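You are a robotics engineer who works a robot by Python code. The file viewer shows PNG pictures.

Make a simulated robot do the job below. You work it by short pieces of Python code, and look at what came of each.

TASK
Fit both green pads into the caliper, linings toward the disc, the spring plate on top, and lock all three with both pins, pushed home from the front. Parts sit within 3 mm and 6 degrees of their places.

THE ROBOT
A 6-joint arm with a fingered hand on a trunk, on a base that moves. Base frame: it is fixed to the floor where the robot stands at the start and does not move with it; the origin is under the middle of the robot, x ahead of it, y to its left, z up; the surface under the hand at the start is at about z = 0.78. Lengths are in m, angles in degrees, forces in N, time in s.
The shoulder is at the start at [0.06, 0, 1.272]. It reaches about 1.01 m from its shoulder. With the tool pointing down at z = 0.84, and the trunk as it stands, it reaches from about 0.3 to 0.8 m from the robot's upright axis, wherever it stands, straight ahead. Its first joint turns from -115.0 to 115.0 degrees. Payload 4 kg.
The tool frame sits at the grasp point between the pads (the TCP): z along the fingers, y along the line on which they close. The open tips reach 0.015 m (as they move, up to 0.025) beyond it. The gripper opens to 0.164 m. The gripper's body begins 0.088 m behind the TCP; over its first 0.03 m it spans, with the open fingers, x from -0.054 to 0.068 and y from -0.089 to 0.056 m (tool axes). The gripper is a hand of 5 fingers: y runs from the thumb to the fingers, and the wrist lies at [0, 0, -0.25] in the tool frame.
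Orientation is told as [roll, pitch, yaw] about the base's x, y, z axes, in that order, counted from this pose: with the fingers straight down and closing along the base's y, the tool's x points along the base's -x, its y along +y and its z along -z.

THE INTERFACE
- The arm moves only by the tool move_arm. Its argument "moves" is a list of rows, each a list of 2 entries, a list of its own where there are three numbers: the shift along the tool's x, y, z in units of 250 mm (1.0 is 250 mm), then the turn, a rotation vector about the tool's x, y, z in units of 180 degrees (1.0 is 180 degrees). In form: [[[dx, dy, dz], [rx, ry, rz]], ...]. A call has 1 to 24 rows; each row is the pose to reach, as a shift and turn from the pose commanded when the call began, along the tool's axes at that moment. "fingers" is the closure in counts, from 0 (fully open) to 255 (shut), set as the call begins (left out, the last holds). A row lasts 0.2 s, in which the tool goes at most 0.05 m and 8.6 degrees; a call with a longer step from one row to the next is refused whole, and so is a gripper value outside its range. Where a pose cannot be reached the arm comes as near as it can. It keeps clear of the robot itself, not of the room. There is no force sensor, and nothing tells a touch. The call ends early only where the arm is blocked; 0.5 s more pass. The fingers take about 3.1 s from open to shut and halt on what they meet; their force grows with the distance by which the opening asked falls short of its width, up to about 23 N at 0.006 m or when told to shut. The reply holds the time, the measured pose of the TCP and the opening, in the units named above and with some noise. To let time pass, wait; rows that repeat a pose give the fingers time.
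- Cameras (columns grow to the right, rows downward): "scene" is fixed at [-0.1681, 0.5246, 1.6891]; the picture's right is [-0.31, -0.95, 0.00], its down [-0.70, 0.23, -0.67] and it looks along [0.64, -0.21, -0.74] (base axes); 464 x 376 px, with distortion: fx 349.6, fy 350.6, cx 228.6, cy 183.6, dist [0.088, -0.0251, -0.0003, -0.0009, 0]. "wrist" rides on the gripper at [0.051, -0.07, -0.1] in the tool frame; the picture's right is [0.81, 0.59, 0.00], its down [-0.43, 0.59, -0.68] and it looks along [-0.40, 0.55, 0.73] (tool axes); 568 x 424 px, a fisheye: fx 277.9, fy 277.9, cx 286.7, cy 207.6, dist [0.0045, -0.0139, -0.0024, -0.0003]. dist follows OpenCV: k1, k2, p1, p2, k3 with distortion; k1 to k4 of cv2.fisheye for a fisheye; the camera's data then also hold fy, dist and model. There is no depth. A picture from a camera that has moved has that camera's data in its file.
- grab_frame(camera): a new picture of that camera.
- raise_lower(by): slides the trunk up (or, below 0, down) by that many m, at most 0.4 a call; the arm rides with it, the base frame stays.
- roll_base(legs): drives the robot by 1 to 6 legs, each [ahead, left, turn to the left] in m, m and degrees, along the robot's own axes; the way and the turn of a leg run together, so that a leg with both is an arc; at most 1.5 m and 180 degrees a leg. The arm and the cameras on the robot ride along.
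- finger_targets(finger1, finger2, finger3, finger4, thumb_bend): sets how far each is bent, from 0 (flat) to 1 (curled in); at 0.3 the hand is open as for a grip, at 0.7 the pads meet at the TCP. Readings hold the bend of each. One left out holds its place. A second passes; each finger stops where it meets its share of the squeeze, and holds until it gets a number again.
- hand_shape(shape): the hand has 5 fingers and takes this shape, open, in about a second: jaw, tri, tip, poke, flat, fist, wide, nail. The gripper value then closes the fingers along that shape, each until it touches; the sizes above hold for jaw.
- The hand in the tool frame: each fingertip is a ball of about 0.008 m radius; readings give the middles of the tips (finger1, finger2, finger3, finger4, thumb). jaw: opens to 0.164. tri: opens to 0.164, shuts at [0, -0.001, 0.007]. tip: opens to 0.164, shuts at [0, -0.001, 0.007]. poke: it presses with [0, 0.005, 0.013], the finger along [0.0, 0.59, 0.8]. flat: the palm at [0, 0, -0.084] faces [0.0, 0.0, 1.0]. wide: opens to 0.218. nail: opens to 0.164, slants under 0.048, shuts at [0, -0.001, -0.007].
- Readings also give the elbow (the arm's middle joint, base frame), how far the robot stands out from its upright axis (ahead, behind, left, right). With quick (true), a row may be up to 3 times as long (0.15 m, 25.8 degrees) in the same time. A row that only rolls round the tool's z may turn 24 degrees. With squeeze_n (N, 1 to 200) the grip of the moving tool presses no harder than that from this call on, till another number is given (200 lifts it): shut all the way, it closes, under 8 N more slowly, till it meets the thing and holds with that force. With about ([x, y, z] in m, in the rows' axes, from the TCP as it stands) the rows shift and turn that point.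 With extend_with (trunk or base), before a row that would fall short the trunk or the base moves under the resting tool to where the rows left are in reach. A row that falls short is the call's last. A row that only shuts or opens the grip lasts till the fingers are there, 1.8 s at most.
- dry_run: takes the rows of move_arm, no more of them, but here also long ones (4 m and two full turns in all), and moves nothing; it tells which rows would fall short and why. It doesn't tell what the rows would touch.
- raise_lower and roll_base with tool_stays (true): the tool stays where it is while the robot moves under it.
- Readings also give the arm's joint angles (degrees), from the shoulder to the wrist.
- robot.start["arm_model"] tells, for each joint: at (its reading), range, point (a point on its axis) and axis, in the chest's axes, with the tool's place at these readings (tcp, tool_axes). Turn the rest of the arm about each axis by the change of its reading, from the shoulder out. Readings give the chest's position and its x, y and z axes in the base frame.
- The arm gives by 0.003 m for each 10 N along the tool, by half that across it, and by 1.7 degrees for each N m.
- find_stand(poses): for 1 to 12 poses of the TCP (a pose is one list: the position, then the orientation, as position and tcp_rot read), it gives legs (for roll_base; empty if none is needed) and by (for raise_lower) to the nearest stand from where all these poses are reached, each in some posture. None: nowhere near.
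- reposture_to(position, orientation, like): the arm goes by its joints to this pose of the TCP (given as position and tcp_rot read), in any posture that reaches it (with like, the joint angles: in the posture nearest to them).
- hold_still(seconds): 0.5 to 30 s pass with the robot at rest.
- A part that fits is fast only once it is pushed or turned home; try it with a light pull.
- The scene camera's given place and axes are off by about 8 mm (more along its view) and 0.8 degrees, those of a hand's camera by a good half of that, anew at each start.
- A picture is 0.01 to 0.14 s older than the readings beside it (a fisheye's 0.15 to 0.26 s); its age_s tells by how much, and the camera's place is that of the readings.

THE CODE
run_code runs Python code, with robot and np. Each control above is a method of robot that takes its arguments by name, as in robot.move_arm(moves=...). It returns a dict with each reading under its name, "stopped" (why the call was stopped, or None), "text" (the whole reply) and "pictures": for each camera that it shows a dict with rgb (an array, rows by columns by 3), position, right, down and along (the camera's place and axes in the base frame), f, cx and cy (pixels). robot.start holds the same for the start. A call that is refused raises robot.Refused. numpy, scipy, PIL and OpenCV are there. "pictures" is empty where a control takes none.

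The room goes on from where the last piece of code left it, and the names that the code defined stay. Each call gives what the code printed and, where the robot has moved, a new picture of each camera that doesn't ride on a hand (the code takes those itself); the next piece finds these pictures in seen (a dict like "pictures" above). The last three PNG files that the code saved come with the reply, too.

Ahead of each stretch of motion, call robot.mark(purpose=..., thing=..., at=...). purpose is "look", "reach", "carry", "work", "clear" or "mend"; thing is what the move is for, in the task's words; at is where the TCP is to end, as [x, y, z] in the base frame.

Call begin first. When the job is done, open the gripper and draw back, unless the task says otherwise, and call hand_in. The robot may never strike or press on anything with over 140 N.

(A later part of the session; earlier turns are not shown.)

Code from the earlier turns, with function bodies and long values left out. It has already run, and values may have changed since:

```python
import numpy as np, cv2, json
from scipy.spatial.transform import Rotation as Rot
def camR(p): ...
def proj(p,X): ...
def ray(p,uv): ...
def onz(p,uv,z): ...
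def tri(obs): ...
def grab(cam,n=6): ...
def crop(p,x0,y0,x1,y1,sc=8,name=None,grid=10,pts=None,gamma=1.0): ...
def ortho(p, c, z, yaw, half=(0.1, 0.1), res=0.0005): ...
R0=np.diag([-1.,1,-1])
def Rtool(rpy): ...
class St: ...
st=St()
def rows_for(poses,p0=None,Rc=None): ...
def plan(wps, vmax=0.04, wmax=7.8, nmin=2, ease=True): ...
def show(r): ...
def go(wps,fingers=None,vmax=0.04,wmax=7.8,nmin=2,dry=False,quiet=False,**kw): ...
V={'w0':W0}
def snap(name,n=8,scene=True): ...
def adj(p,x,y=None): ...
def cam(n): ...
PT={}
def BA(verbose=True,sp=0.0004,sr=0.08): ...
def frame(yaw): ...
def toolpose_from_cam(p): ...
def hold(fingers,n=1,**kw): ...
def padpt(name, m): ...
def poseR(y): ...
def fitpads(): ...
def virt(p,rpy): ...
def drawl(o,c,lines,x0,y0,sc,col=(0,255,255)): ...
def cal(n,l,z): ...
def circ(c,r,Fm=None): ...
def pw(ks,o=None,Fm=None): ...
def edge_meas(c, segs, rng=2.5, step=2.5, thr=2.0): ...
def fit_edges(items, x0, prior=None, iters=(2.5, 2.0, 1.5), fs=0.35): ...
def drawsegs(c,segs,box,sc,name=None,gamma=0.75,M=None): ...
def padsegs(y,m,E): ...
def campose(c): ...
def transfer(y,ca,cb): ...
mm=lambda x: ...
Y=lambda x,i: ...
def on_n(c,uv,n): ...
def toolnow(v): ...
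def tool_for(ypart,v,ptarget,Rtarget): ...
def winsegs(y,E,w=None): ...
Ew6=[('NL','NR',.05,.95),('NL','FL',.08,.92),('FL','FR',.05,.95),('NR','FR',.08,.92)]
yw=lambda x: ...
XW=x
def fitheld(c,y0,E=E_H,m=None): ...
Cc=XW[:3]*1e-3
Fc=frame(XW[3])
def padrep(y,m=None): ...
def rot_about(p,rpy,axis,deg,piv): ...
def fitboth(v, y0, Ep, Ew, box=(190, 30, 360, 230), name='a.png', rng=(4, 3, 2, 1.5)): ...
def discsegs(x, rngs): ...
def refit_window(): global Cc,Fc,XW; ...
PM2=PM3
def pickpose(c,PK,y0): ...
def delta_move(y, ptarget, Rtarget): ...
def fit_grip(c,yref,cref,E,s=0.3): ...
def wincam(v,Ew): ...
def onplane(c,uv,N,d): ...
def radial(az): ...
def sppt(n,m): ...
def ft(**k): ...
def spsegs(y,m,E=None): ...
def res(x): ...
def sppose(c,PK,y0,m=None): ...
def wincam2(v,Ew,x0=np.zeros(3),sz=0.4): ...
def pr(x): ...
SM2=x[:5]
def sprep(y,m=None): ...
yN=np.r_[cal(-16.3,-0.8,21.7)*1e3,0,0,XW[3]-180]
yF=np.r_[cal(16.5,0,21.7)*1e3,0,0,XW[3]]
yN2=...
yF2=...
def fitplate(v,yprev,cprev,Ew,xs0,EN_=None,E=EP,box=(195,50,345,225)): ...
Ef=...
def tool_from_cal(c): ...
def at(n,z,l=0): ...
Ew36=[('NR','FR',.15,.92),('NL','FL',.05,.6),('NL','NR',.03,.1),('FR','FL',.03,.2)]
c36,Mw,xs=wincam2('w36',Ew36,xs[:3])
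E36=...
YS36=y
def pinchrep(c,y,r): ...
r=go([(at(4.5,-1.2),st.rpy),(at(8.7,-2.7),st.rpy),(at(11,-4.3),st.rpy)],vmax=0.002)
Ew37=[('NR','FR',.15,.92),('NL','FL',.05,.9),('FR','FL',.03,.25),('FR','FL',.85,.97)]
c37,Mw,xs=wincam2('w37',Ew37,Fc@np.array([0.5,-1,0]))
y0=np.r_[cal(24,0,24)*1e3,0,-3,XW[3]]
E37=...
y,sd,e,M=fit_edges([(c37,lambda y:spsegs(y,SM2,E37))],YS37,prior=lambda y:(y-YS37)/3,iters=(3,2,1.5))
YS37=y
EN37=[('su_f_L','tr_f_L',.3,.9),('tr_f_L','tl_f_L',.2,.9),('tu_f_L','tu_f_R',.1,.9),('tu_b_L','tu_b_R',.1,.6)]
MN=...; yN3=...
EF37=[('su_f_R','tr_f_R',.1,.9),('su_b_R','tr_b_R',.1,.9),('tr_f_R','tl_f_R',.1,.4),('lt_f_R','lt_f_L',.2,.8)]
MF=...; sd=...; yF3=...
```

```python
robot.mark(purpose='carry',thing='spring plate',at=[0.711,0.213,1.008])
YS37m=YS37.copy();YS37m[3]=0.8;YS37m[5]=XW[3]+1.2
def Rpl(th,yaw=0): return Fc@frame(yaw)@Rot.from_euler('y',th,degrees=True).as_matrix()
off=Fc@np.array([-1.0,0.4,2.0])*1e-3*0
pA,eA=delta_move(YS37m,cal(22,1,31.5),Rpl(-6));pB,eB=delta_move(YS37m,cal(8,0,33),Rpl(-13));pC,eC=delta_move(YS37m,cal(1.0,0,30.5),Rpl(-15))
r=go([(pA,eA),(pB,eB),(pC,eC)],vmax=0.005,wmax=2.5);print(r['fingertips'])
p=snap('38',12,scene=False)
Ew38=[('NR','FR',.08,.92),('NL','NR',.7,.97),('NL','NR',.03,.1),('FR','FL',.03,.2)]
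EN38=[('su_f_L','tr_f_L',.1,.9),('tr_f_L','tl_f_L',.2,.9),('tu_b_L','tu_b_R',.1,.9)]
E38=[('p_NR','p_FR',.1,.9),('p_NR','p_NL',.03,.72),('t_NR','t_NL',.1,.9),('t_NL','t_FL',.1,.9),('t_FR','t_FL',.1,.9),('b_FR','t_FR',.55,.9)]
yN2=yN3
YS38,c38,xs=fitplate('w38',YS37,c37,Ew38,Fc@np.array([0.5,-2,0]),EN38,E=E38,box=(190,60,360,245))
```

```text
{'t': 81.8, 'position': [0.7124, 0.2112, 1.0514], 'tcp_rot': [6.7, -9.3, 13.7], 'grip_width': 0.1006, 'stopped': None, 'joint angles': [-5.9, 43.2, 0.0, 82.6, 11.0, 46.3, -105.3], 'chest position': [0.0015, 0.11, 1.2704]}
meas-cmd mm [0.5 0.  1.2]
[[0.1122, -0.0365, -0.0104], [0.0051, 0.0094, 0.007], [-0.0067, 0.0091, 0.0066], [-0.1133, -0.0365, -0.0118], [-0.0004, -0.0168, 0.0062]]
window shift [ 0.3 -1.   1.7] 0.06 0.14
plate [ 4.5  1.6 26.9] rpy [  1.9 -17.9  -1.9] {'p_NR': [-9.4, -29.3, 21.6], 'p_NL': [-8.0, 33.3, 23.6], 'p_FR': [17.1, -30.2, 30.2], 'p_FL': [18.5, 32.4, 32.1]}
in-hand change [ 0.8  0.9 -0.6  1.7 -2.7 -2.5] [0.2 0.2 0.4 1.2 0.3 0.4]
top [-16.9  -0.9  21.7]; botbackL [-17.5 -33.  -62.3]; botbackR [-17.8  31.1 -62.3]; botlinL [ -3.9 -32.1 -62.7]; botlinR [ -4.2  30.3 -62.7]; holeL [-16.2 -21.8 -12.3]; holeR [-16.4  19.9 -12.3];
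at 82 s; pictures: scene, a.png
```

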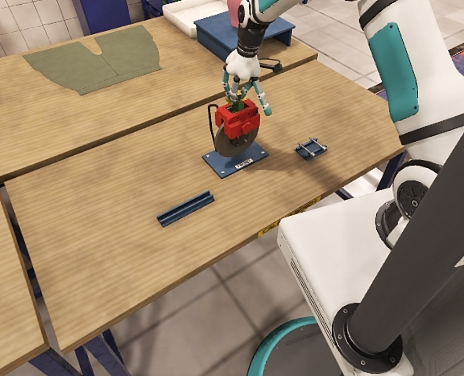

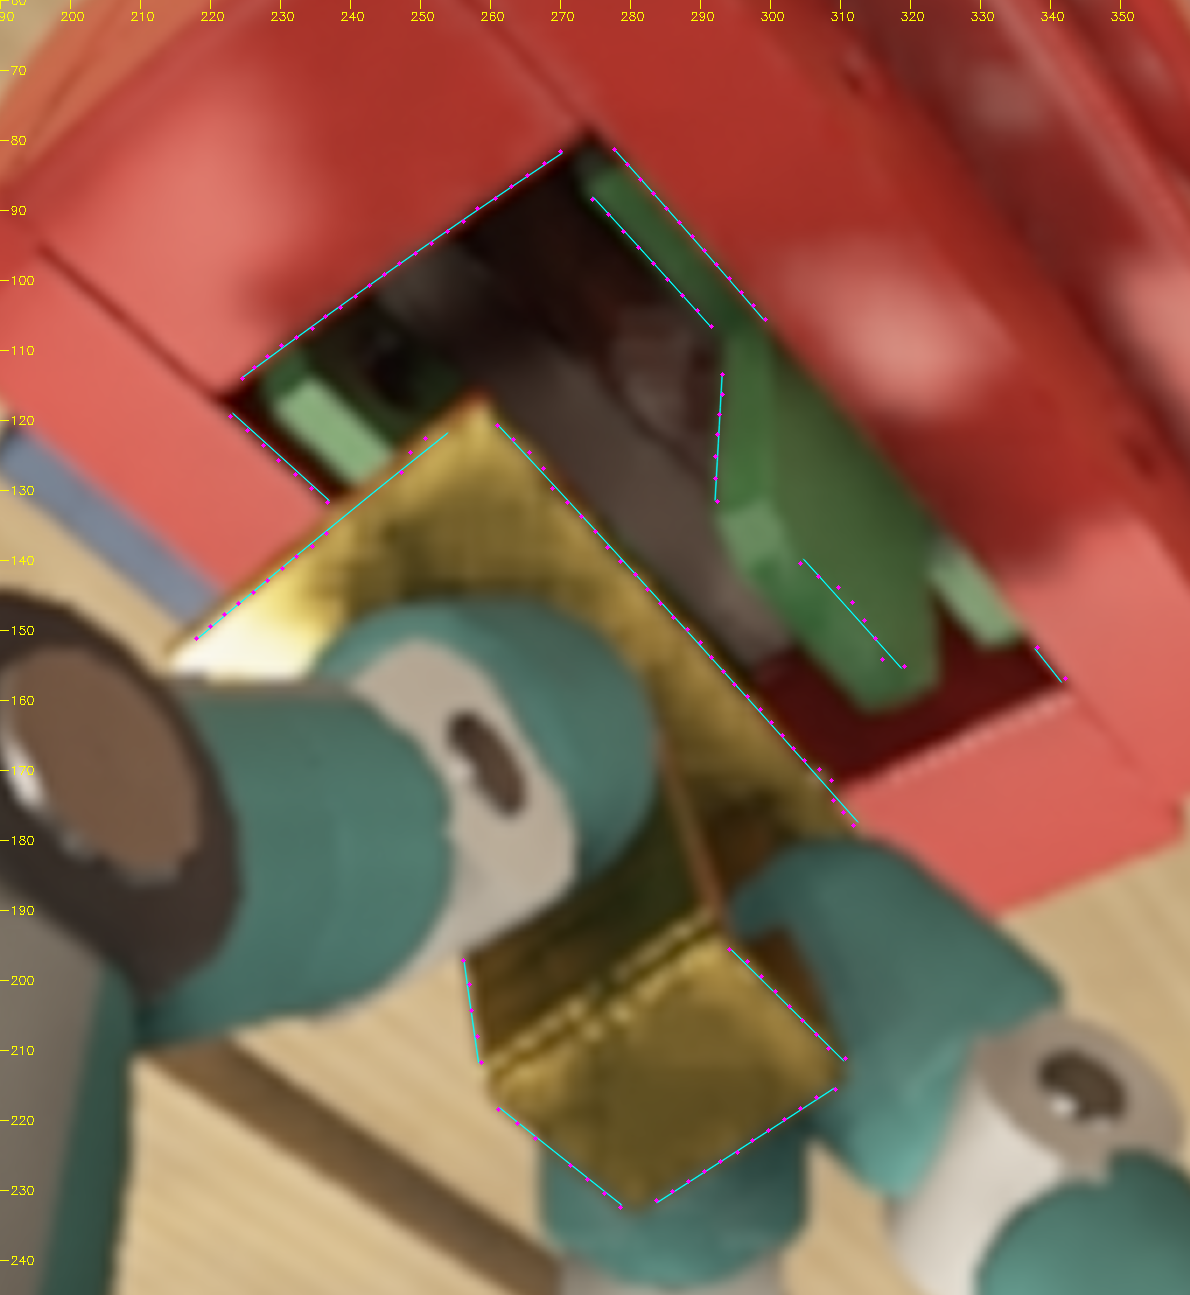

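```python
piv=YS38[:3]*1e-3
pA,eA=rot_about(st.p,st.rpy,[0,0,1],1.2,piv);pA,eA=rot_about(pA,eA,Fc[:,0],-0.8,piv);pA,eA=rot_about(pA,eA,Fc[:,1],2,piv)
pA=pA+Fc@np.array([-5.2,-1.2,-4])*1e-3;pB=pA+np.array([0,0,-0.0075])
r=go([(pA,eA),(pB,eA)],vmax=0.002,wmax=1);print(r['fingertips'])
p=snap('39',12,scene=False)
E39=[('p_NR','p_FR',.1,.9),('p_NR','p_NL',.03,.3),('t_NR','t_NL',.1,.9),('t_NL','t_FL',.1,.9),('t_FR','t_FL',.1,.9),('b_FR','t_FR',.55,.9),('b_NR','t_NR',.5,.9)]
YS39,c39,xs=fitplate('w39',YS38,c38,Ew38,xs[:3],EN38[:1]+EN38[2:],E=E39,box=(190,60,360,245))
```

```text
{'t': 83.5, 'position': [0.7067, 0.2092, 1.0404], 'tcp_rot': [6.1, -7.3, 14.6], 'grip_width': 0.1006, 'stopped': None, 'joint angles': [-6.0, 44.5, 0.0, 81.9, 9.9, 47.6, -105.5], 'chest position': [0.0015, 0.1101, 1.2704]}
meas-cmd mm [-1.   0.3  1.5]
[[0.1122, -0.0365, -0.0104], [0.0051, 0.0094, 0.007], [-0.0067, 0.0091, 0.0066], [-0.1133, -0.0365, -0.0118], [-0.0004, -0.0168, 0.0062]]
window shift [-1.3 -1.6  1.5] 0.02 0.16
plate [-0.5  1.1 15.1] rpy [  1.9 -15.7   0.5] {'p_NR': [-13.3, -30.3, 10.3], 'p_NL': [-14.5, 32.3, 12.3], 'p_FR': [13.4, -30.1, 17.9], 'p_FL': [12.3, 32.5, 19.9]}
in-hand change [-0.6 -0.7  0.7  0.5  0.3  1.3] [0.3 0.2 0.4 1.1 0.4 0.6]
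top [-17.3  -0.4  21.7]; botbackL [-18.  -32.5 -62.3]; botbackR [-18.1  31.7 -62.3]; botlinL [ -4.4 -31.5 -62.7]; botlinR [ -4.5  30.8 -62.8]; holeL [-16.6 -21.2 -12.3]; holeR [-16.7  20.4 -12.3];
at 83 s; pictures: scene, a.png
```

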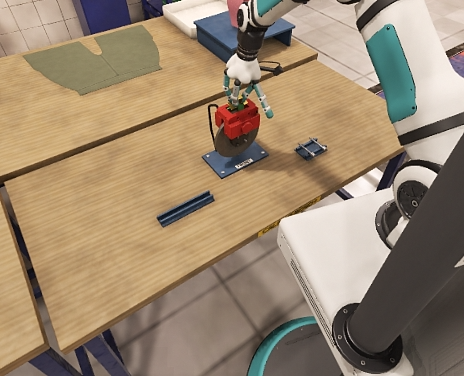

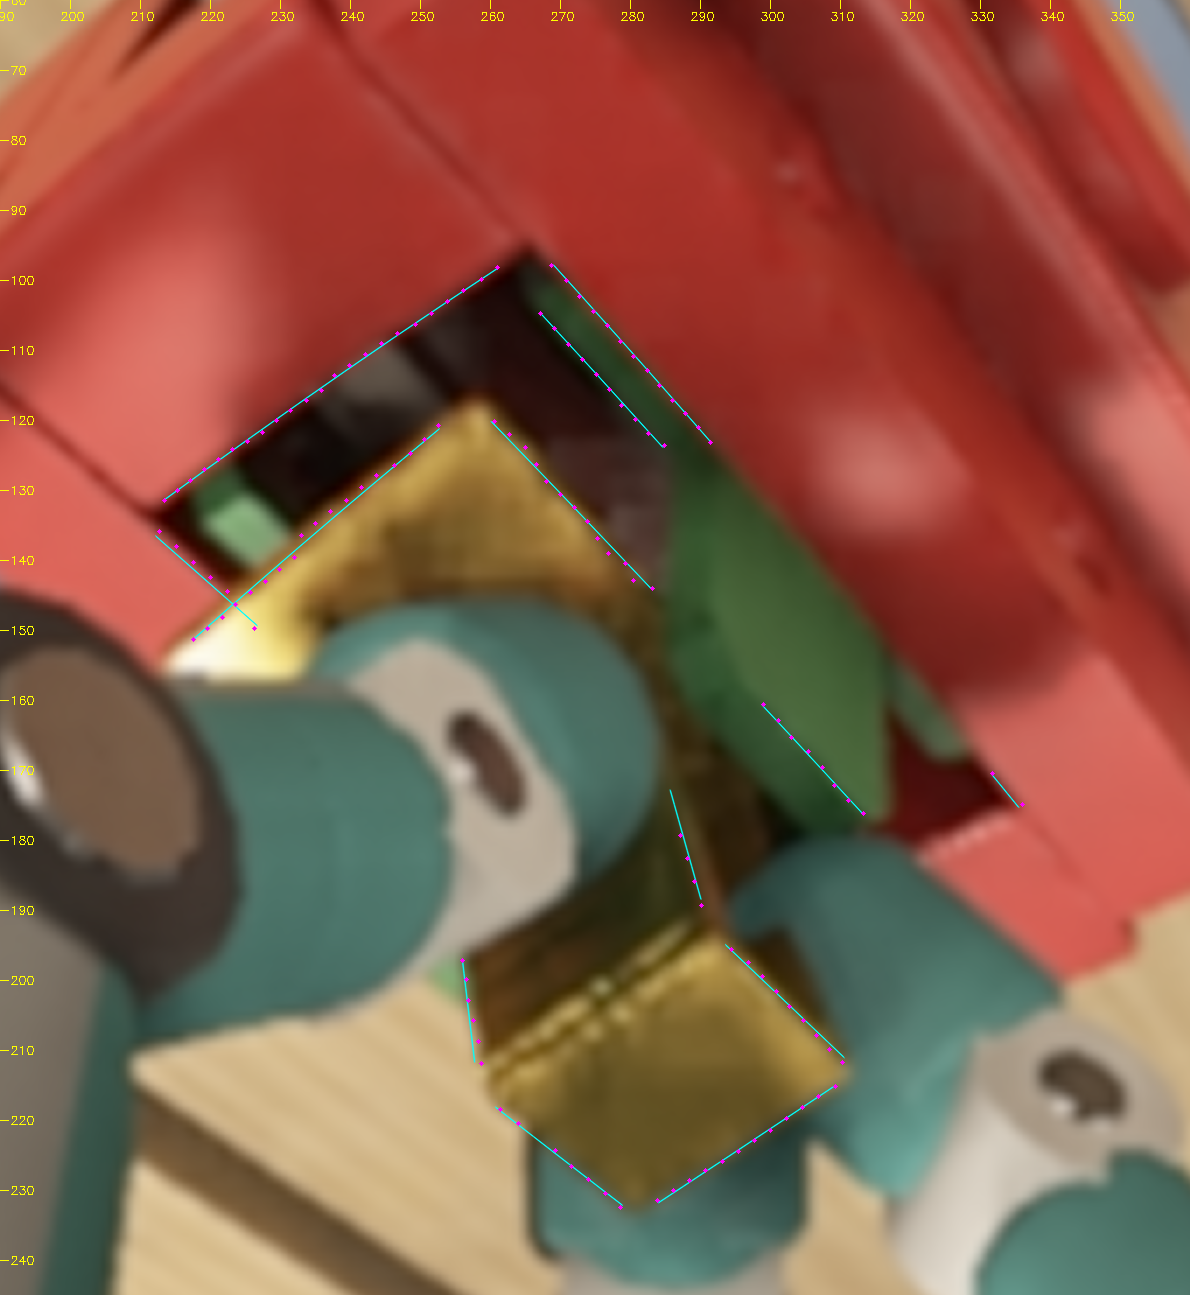

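```python
E38b=E38+[('b_NR','t_NR',.5,.9),('t_NR','t_FR',.1,.9)]
y,sd,e,M=fit_edges([(c39,lambda y:spsegs(y,SM2,E39)),(c38,lambda y:spsegs(transfer(y,c39,c38),SM2,E38))],YS39,iters=(2,1.5));sprep(y);print(sd.round(2));YS39=y
pA,eA=delta_move(y,cal(0,0.3,11),Rpl(-11));pB,eB=delta_move(y,cal(0.5,0,5),Rpl(-8))
r=go([(pA,eA),(pB,eB)],vmax=0.003,wmax=1.5);print(r['fingertips'])
p=snap('40',12,scene=False)
Ew40=[('NR','FR',.08,.8),('NL','NR',.7,.97),('NL','NR',.03,.1)]
YS40,c40,xs=fitplate('w40',YS39,c39,Ew40,xs[:3],EN38[:1]+EN38[2:],E=E39,box=(190,60,360,245))
print('transferred:');sprep(transfer(YS39,c39,c40))
```

```text
plate [-0.1  1.4 14.9] rpy [  2.  -16.1  -0.3] {'p_NR': [-13.3, -29.8, 9.9], 'p_NL': [-13.6, 32.8, 12.1], 'p_FR': [13.5, -29.9, 17.7], 'p_FL': [13.1, 32.7, 19.8]}
[0.16 0.16 0.27 0.78 0.22 0.3 ]
{'t': 85.3, 'position': [0.7113, 0.2093, 1.0303], 'tcp_rot': [4.1, 0.7, 14.9], 'grip_width': 0.1006, 'stopped': None, 'joint angles': [-7.2, 51.0, 0.0, 71.3, 4.7, 59.0, -100.1], 'chest position': [0.0016, 0.1101, 1.2704]}
meas-cmd mm [0.4 0.3 0.8]
[[0.1122, -0.0365, -0.0104], [0.0051, 0.0094, 0.007], [-0.0067, 0.0091, 0.0066], [-0.1133, -0.0365, -0.0118], [-0.0004, -0.0168, 0.0062]]
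window shift [-0.4 -1.   1.5] 0.1 0.12
plate [ 0.8 -1.   4.2] rpy [-0.  -8.7 -0.5] {'p_NR': [-13.2, -32.2, 2.1], 'p_NL': [-12.7, 30.4, 2.1], 'p_FR': [14.3, -32.5, 6.3], 'p_FL': [14.8, 30.2, 6.3]}
in-hand change [ 0.2 -0.3  0.3 -0.1 -0.7 -0.6] [0.3 0.2 0.3 1.  0.5 0.6]
top [-17.3  -0.4  21.7]; botbackL [-18.6 -32.5 -62.3]; botbackR [-18.8  31.7 -62.3]; botlinL [ -5.  -31.5 -62.8]; botlinR [ -5.2  30.8 -62.8]; holeL [-16.9 -21.2 -12.3]; holeR [-17.   20.4 -12.3]; 
transferred:
plate [ 0.7 -0.7  3.9] rpy [ 0.  -7.9  0.1] {'p_NR': [-13.0, -32.0, 2.0], 'p_NL': [-13.2, 30.6, 2.0], 'p_FR': [14.5, -32.0, 5.8], 'p_FL': [14.4, 30.7, 5.9]}
at 85 s; pictures: scene, a.png
```

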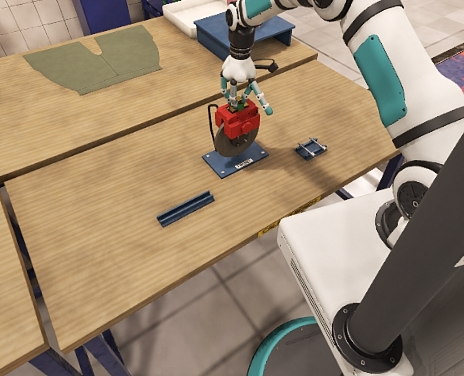

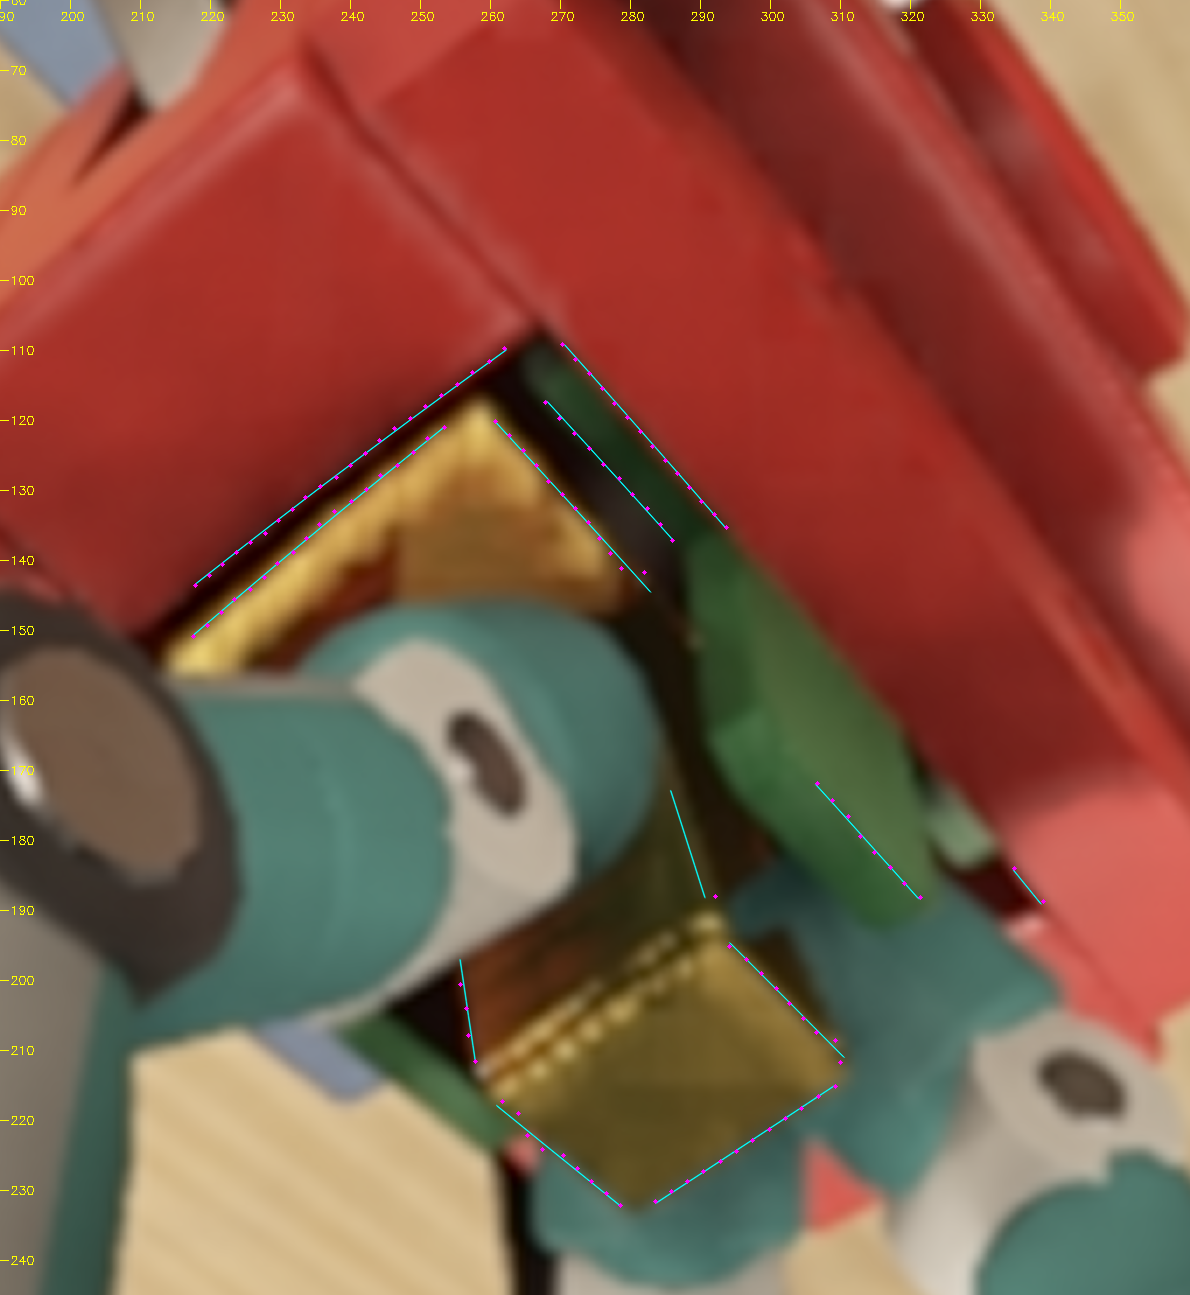

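```python
p0=st.p.copy();P0=np.zeros(3)
r=go([(at(-0.5,-2,0.8),st.rpy),(at(-1.2,-5.5,0.9),st.rpy),(at(-1.2,-10,0.9),st.rpy)],vmax=0.002,wmax=1.5);print(r['fingertips'])
p=snap('41',12,scene=False)
E41=[('p_NR','p_NL',.05,.3),('t_NR','t_NL',.1,.9),('t_NL','t_FL',.1,.9),('t_FR','t_FL',.1,.9),('b_FR','t_FR',.55,.9)]
c41,Mw,xs=wincam2('w41',[('NR','FR',.08,.7),('NL','NR',.7,.97)],xs[:3])
y=transfer(YS39,c39,c41);sprep(y)
drawsegs(c41,spsegs(y,SM2)+winsegs(yw(XW),Ew40),(190,80,360,245),7,'a.png',gamma=0.7)
```

```text
{'t': 87.1, 'position': [0.709, 0.2111, 1.0203], 'tcp_rot': [4.1, 0.7, 14.9], 'grip_width': 0.1006, 'stopped': None, 'joint angles': [-7.2, 51.5, 0.0, 71.8, 4.7, 58.0, -100.2], 'chest position': [0.0018, 0.1102, 1.2704]}
meas-cmd mm [-0.5  1.5  0.8]
[[0.1122, -0.0365, -0.0104], [0.0051, 0.0094, 0.007], [-0.0067, 0.0091, 0.0066], [-0.1133, -0.0365, -0.0118], [-0.0004, -0.0168, 0.0062]]
window shift [ 0.7 -1.5  1.5] 0.01 0.06
plate [-0.9 -0.6 -4.5] rpy [-0.  -7.9  0.1] {'p_NR': [-14.6, -32.0, -6.4], 'p_NL': [-14.7, 30.7, -6.4], 'p_FR': [13.0, -31.9, -2.5], 'p_FL': [12.8, 30.7, -2.6]}
at 87 s; pictures: scene, a.png
```

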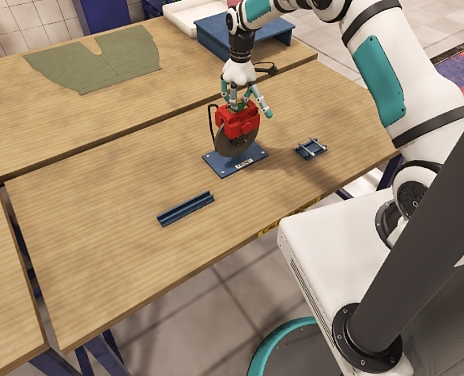

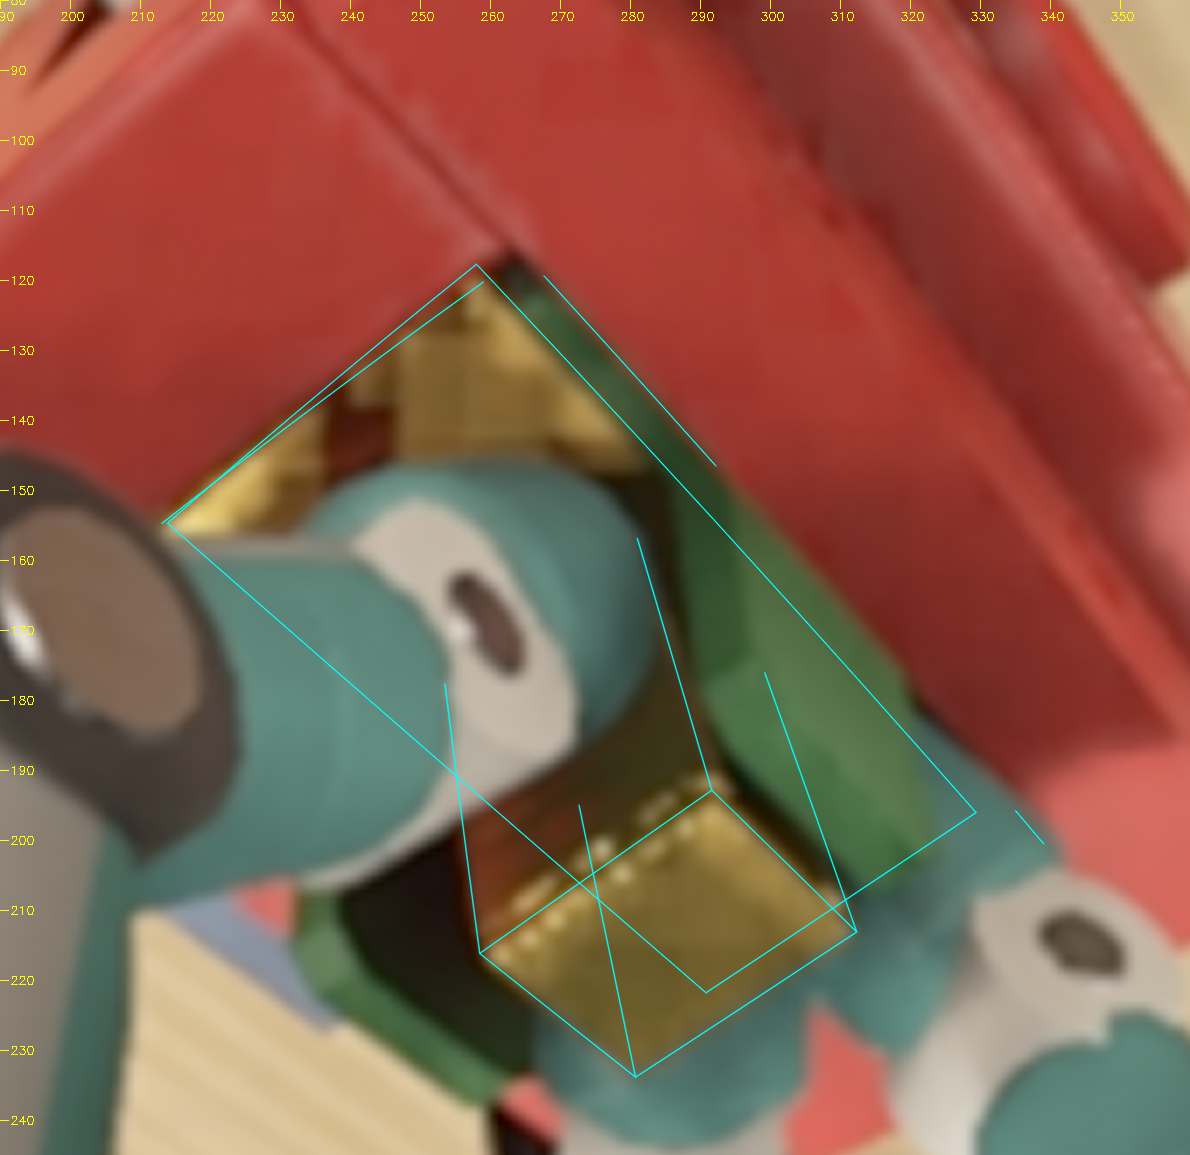

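```python
piv=y[:3]*1e-3
pA=st.p+np.array([0,0,-0.003])
pB,eB=rot_about(st.p,st.rpy,Fc[:,1],5,piv);pB=pB+Fc@np.array([0.4,0.3,-9])*1e-3
r=go([(pA,st.rpy),(pB,eB)],vmax=0.003,wmax=1.5);print(r['fingertips'])
p=snap('42',12,scene=False)
c42,Mw,xs=wincam2('w42',[('NR','FR',.08,.4),('NL','NR',.7,.97)],xs[:3])
y=transfer(YS39,c39,c42);sprep(y);pinchrep(c42,y,r)
drawsegs(c42,spsegs(y,SM2)+winsegs(yw(XW),Ew40),(190,80,360,255),7,'a.png',gamma=0.7)
```

```text
{'t': 88.7, 'position': [0.7107, 0.21, 1.0108], 'tcp_rot': [4.1, 5.9, 14.9], 'grip_width': 0.1006, 'stopped': None, 'joint angles': [-7.5, 56.5, 0.0, 64.1, 3.7, 65.6, -98.9], 'chest position': [0.0019, 0.1102, 1.2703]}
meas-cmd mm [-0.6 -0.4  0.2]
[[0.1122, -0.0365, -0.0104], [0.0051, 0.0094, 0.007], [-0.0067, 0.0091, 0.0066], [-0.1133, -0.0365, -0.0118], [-0.0004, -0.0168, 0.0062]]
window shift [-0.6 -1.7  1.5] -0.0 0.06
plate [ -0.7   0.1 -12.9] rpy [ 0.  -2.9  0.2] {'p_NR': [-14.5, -31.3, -13.6], 'p_NL': [-14.7, 31.4, -13.6], 'p_FR': [13.3, -31.2, -12.2], 'p_FL': [13.1, 31.5, -12.2]}
[-6.7 14.1 -0.9] [-5.4 14.  12.2]
[ 5.1 13.7 -1.8] [ 6.3 13.6 10.8]
[ -1.5 -12.1  -2.5] [ -0.3 -12.2  10.4]
tab edge in plate frame [[16.7, -7.6, 33.8], [16.7, 7.4, 33.8]]
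at 89 s; pictures: scene, a.png
```

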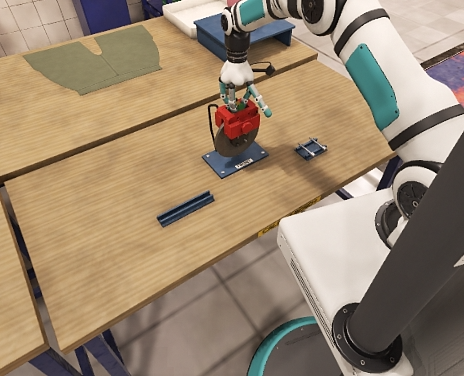

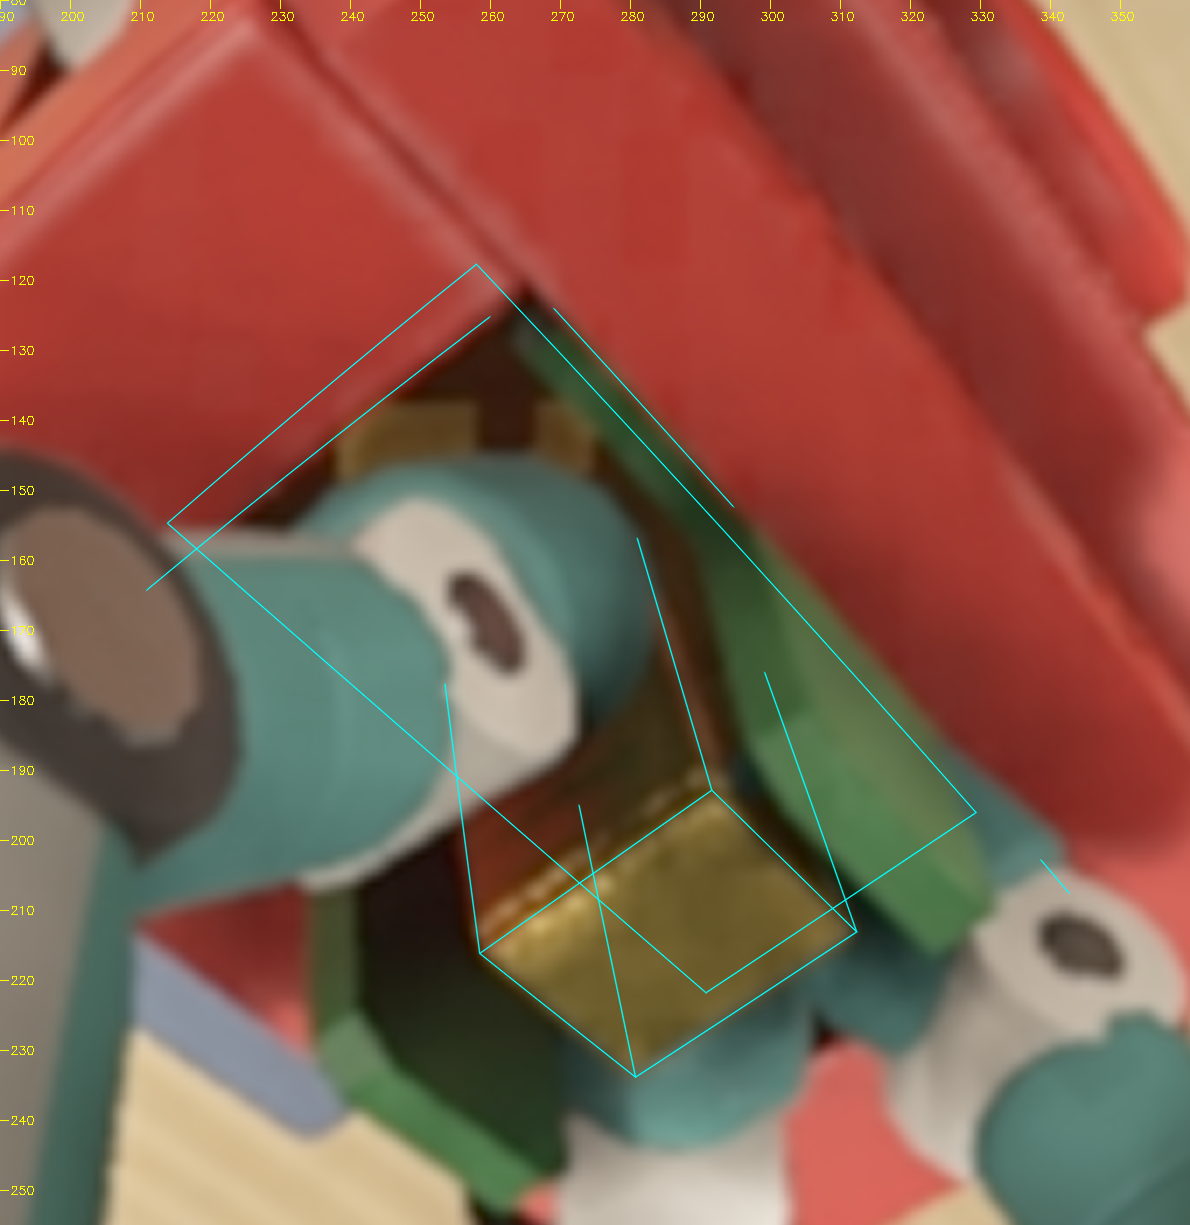

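```python
robot.mark(purpose='clear',thing='spring plate',at=[0.705,0.205,1.075])
r=ft(finger2=0.667,finger3=0.667,thumb_bend=0.622)
p=snap('43',12,scene=False)
c43,Mw,xs=wincam2('w43',[('NR','FR',.08,.4),('NL','NR',.7,.97)],xs[:3])
drawsegs(c43,spsegs(np.r_[cal(0,0,-20)*1e3,0,0,XW[3]],SM2)+winsegs(yw(XW),Ew40),(190,80,360,255),7,'a.png',gamma=0.7)
```

```text
{'t': 90.0, 'position': [0.7103, 0.2116, 1.012], 'tcp_rot': [4.2, 5.7, 15.0], 'grip_width': 0.0994, 'stopped': None, 'joint angles': [-7.6, 56.5, 0.0, 64.0, 3.8, 65.7, -98.9], 'chest position': [0.0017, 0.1104, 1.2704]}
[[0.1122, -0.0365, -0.0104], [0.0053, 0.0098, 0.0074], [-0.0091, 0.0107, 0.0077], [-0.1133, -0.0365, -0.0118], [0.0001, -0.022, 0.0057]] [0.0, 0.68, 0.66, 0.0, 0.63]
window shift [-1.  -2.6  1.5] 0.0 0.07
at 90 s; pictures: scene, a.png
```

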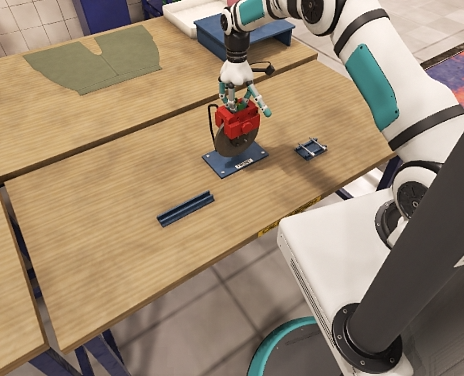

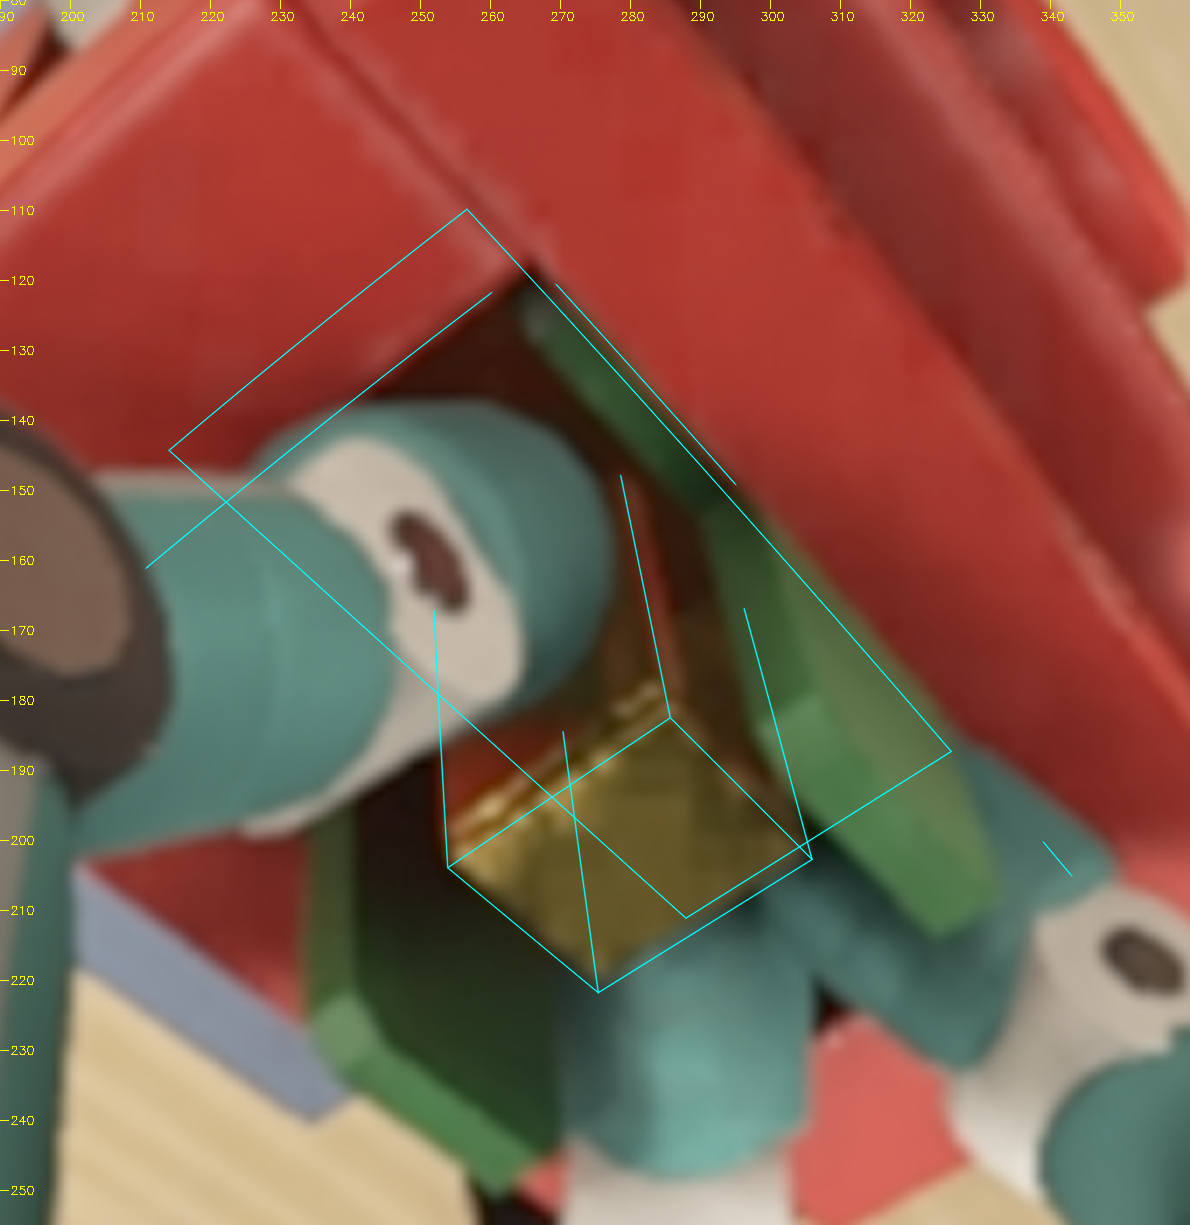

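```python
r=go([(st.p+Fc@np.array([0,0,14])*1e-3,st.rpy),(st.p+Fc@np.array([0,0,40])*1e-3,[3,3,15])],vmax=0.007,wmax=2)
r=go([([0.712,0.190,1.095],[0,-3,0])],vmax=0.02,wmax=6)
p=snap('44',12)
c44,Mw,xs=wincam2('w44',[('NR','FR',.08,.92),('NL','NR',.7,.97),('NL','NR',.03,.1),('FR','FL',.03,.2),('NL','FL',.05,.5)],np.array([0,-1.5,1.5]))
drawsegs(c44,spsegs(np.r_[cal(0,0,-20)*1e3,0,0,XW[3]],SM2)+winsegs(yw(XW),Ew6),(220,40,390,200),7,'a.png',gamma=0.7)
crop(p,220,40,390,200,7,'b.png',gamma=0.7)
print('hose',(Fc.T@(tri([(cam('s0'),(212.5,104.7)),(cam('w0'),(176,231.5)),(cam('w1'),(255,288))])[0]-Cc)*1e3).round(0))
```

```text
{'t': 91.7, 'position': [0.7121, 0.2106, 1.0516], 'tcp_rot': [3.1, 3.5, 14.9], 'grip_width': 0.0997, 'stopped': None, 'joint angles': [-7.9, 51.3, 0.0, 67.5, 2.8, 65.0, -98.2], 'chest position': [0.0015, 0.1102, 1.2704]}
meas-cmd mm [0.8 0.2 1. ]
{'t': 93.0, 'position': [0.7124, 0.1905, 1.0953], 'tcp_rot': [0.0, -3.1, -0.1], 'grip_width': 0.0997, 'stopped': None, 'joint angles': [-7.1, 42.5, 0.0, 76.0, -0.2, 58.3, -82.6], 'chest position': [0.0013, 0.1101, 1.2704]}
meas-cmd mm [0.4 0.5 0.3]
window shift [-0.5 -1.8  0.8] 0.03 0.3
hose [48. 64.  6.]
at 93 s; pictures: scene, a.png, b.png
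```

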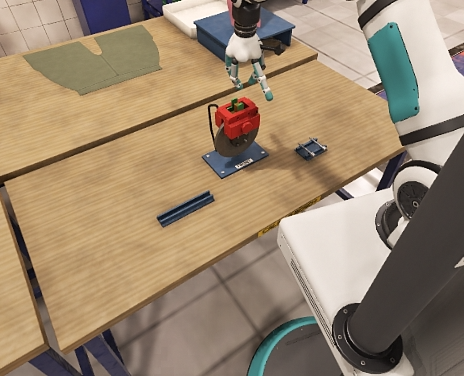

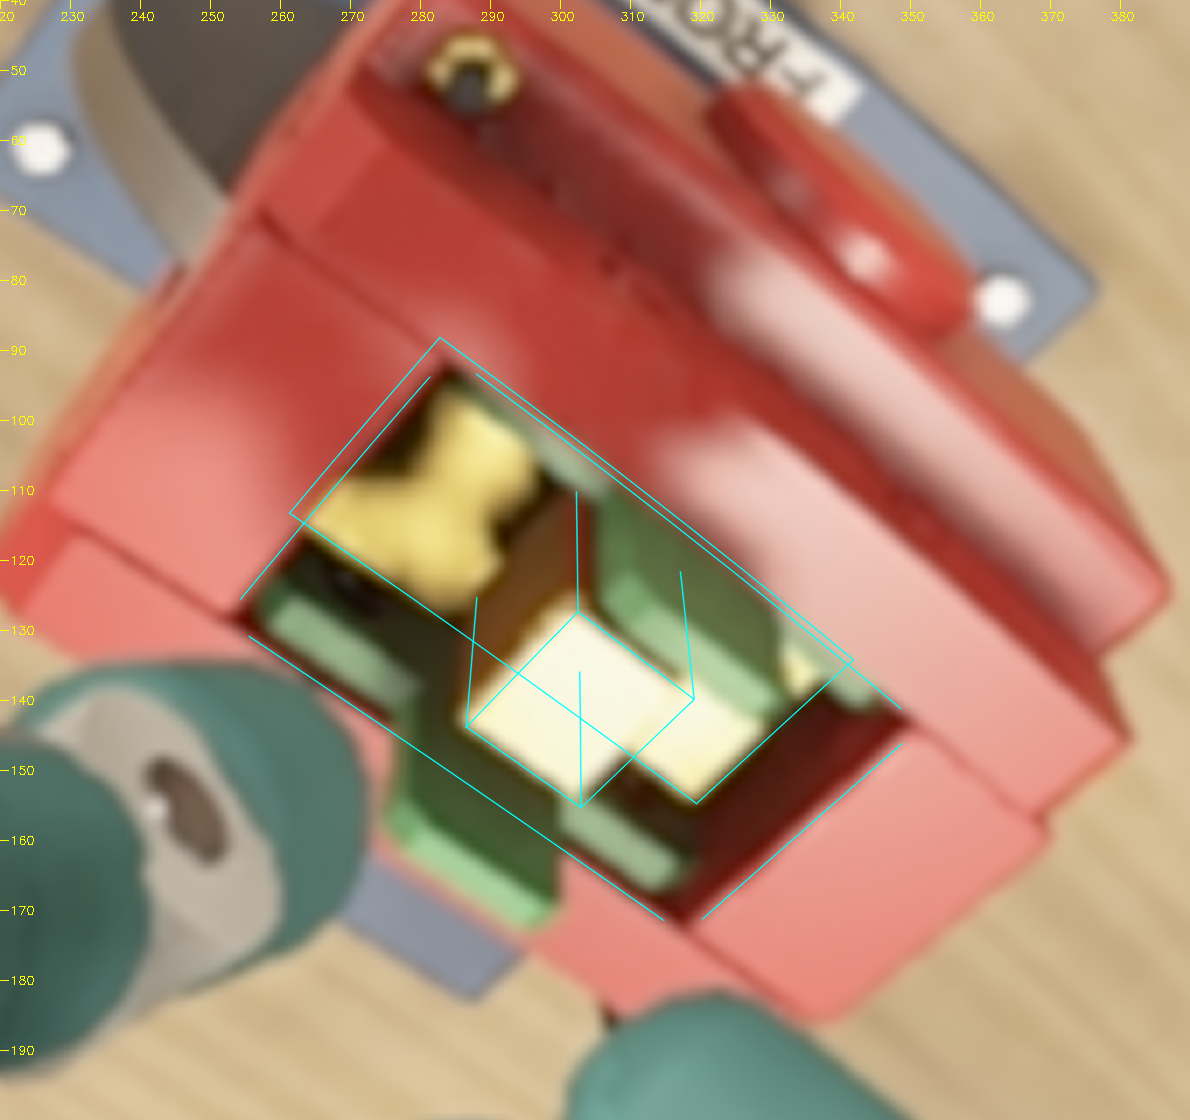

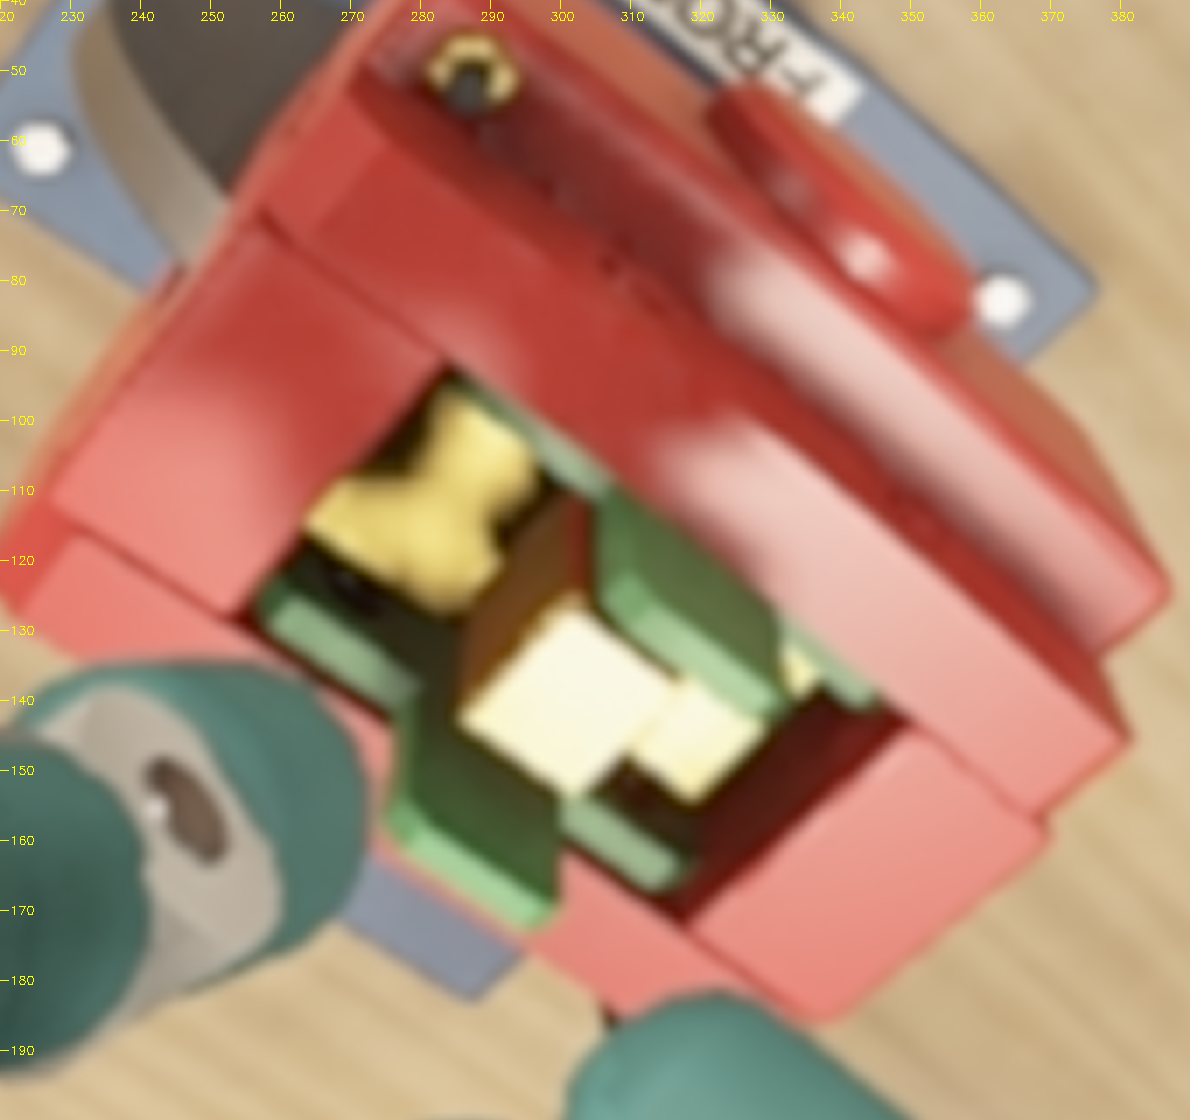

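```python
for k in('headL','pinLtip','headR','pinRtip'):print(k,PT[k].round(4))
OFF=Fc@np.array([-0.4,-1.7,1.2])*1e-3   # readings minus world, since the base moved
def cam2(v):
    c=cam(v);c['position']=c['position']-OFF;return c
def eul(R): return Rot.from_matrix(R@R0).as_euler('xyz',degrees=True)
def Rpin(yaw,dpsi,pitch=-10,roll=0):
    return frame(yaw)@Rot.from_euler('y',pitch,degrees=True).as_matrix()@Rot.from_euler('x',roll,degrees=True).as_matrix()@frame(dpsi)@R0
d=PT['pinLtip']-PT['headL'];yawL=np.degrees(np.arctan2(d[1],d[0]));print(yawL,np.linalg.norm(d))
G=PT['headL']+d/np.linalg.norm(d)*0.034
RA=Rpin(yawL,-36);pre=G+OFF-RA@np.array([0,0,0.007])+[0,0,0.055]
robot.mark(purpose='reach',thing='pin',at=(pre-[0,0,0.055]).round(4).tolist())
r=ft(finger1=0,finger2=0.58,finger3=0,finger4=0.58,thumb_bend=0.58)
W=[([0.685,0.09,1.09],[0,-5,-8]),([0.658,-0.025,0.97],eul(RA)),(pre,eul(RA))]
r=go(W,vmax=0.04)
p=snap('45',12)
crop(p,0,0,568,424,2.4,'a.png',grid=40,pts=proj(cam2('w45'),np.array([PT[k] for k in('headL','pinLtip','headR','pinRtip')])))
crop(p,200,70,380,230,7,'b.png',gamma=0.8)
```

```text
headL [ 0.6212 -0.0475  0.8039]
pinLtip [ 0.6947 -0.0272  0.8016]
headR [ 0.636  -0.1002  0.8051]
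pinRtip [ 0.7109 -0.081   0.8016]
15.415792748119296 0.07630917706008272
{'t': 94.2, 'position': [0.7124, 0.1907, 1.0951], 'tcp_rot': [0.1, -3.0, 0.0], 'grip_width': 0.1048, 'stopped': None, 'joint angles': [-7.2, 42.5, 0.0, 76.0, -0.2, 58.3, -82.7], 'chest position': [0.0014, 0.1101, 1.2704]}
[[0.1185, -0.0383, -0.016], [0.0206, 0.0275, 0.0066], [-0.0341, 0.0462, 0.014], [-0.0797, -0.0261, 0.0104], [0.0002, -0.0356, 0.0056]] [0.0, 0.57, 0.45, 0.33, 0.57]
{'t': 97.4, 'position': [0.6514, -0.0396, 0.867], 'tcp_rot': [5.7, -7.7, -21.0], 'grip_width': 0.0985, 'stopped': None, 'joint angles': [16.2, 57.0, 0.0, 89.7, 11.7, 25.4, -95.7], 'chest position': [0.002, 0.1084, 1.2724]}
meas-cmd mm [-1.4  0.9  1.1]
at 97 s; pictures: scene, a.png, b.png
```

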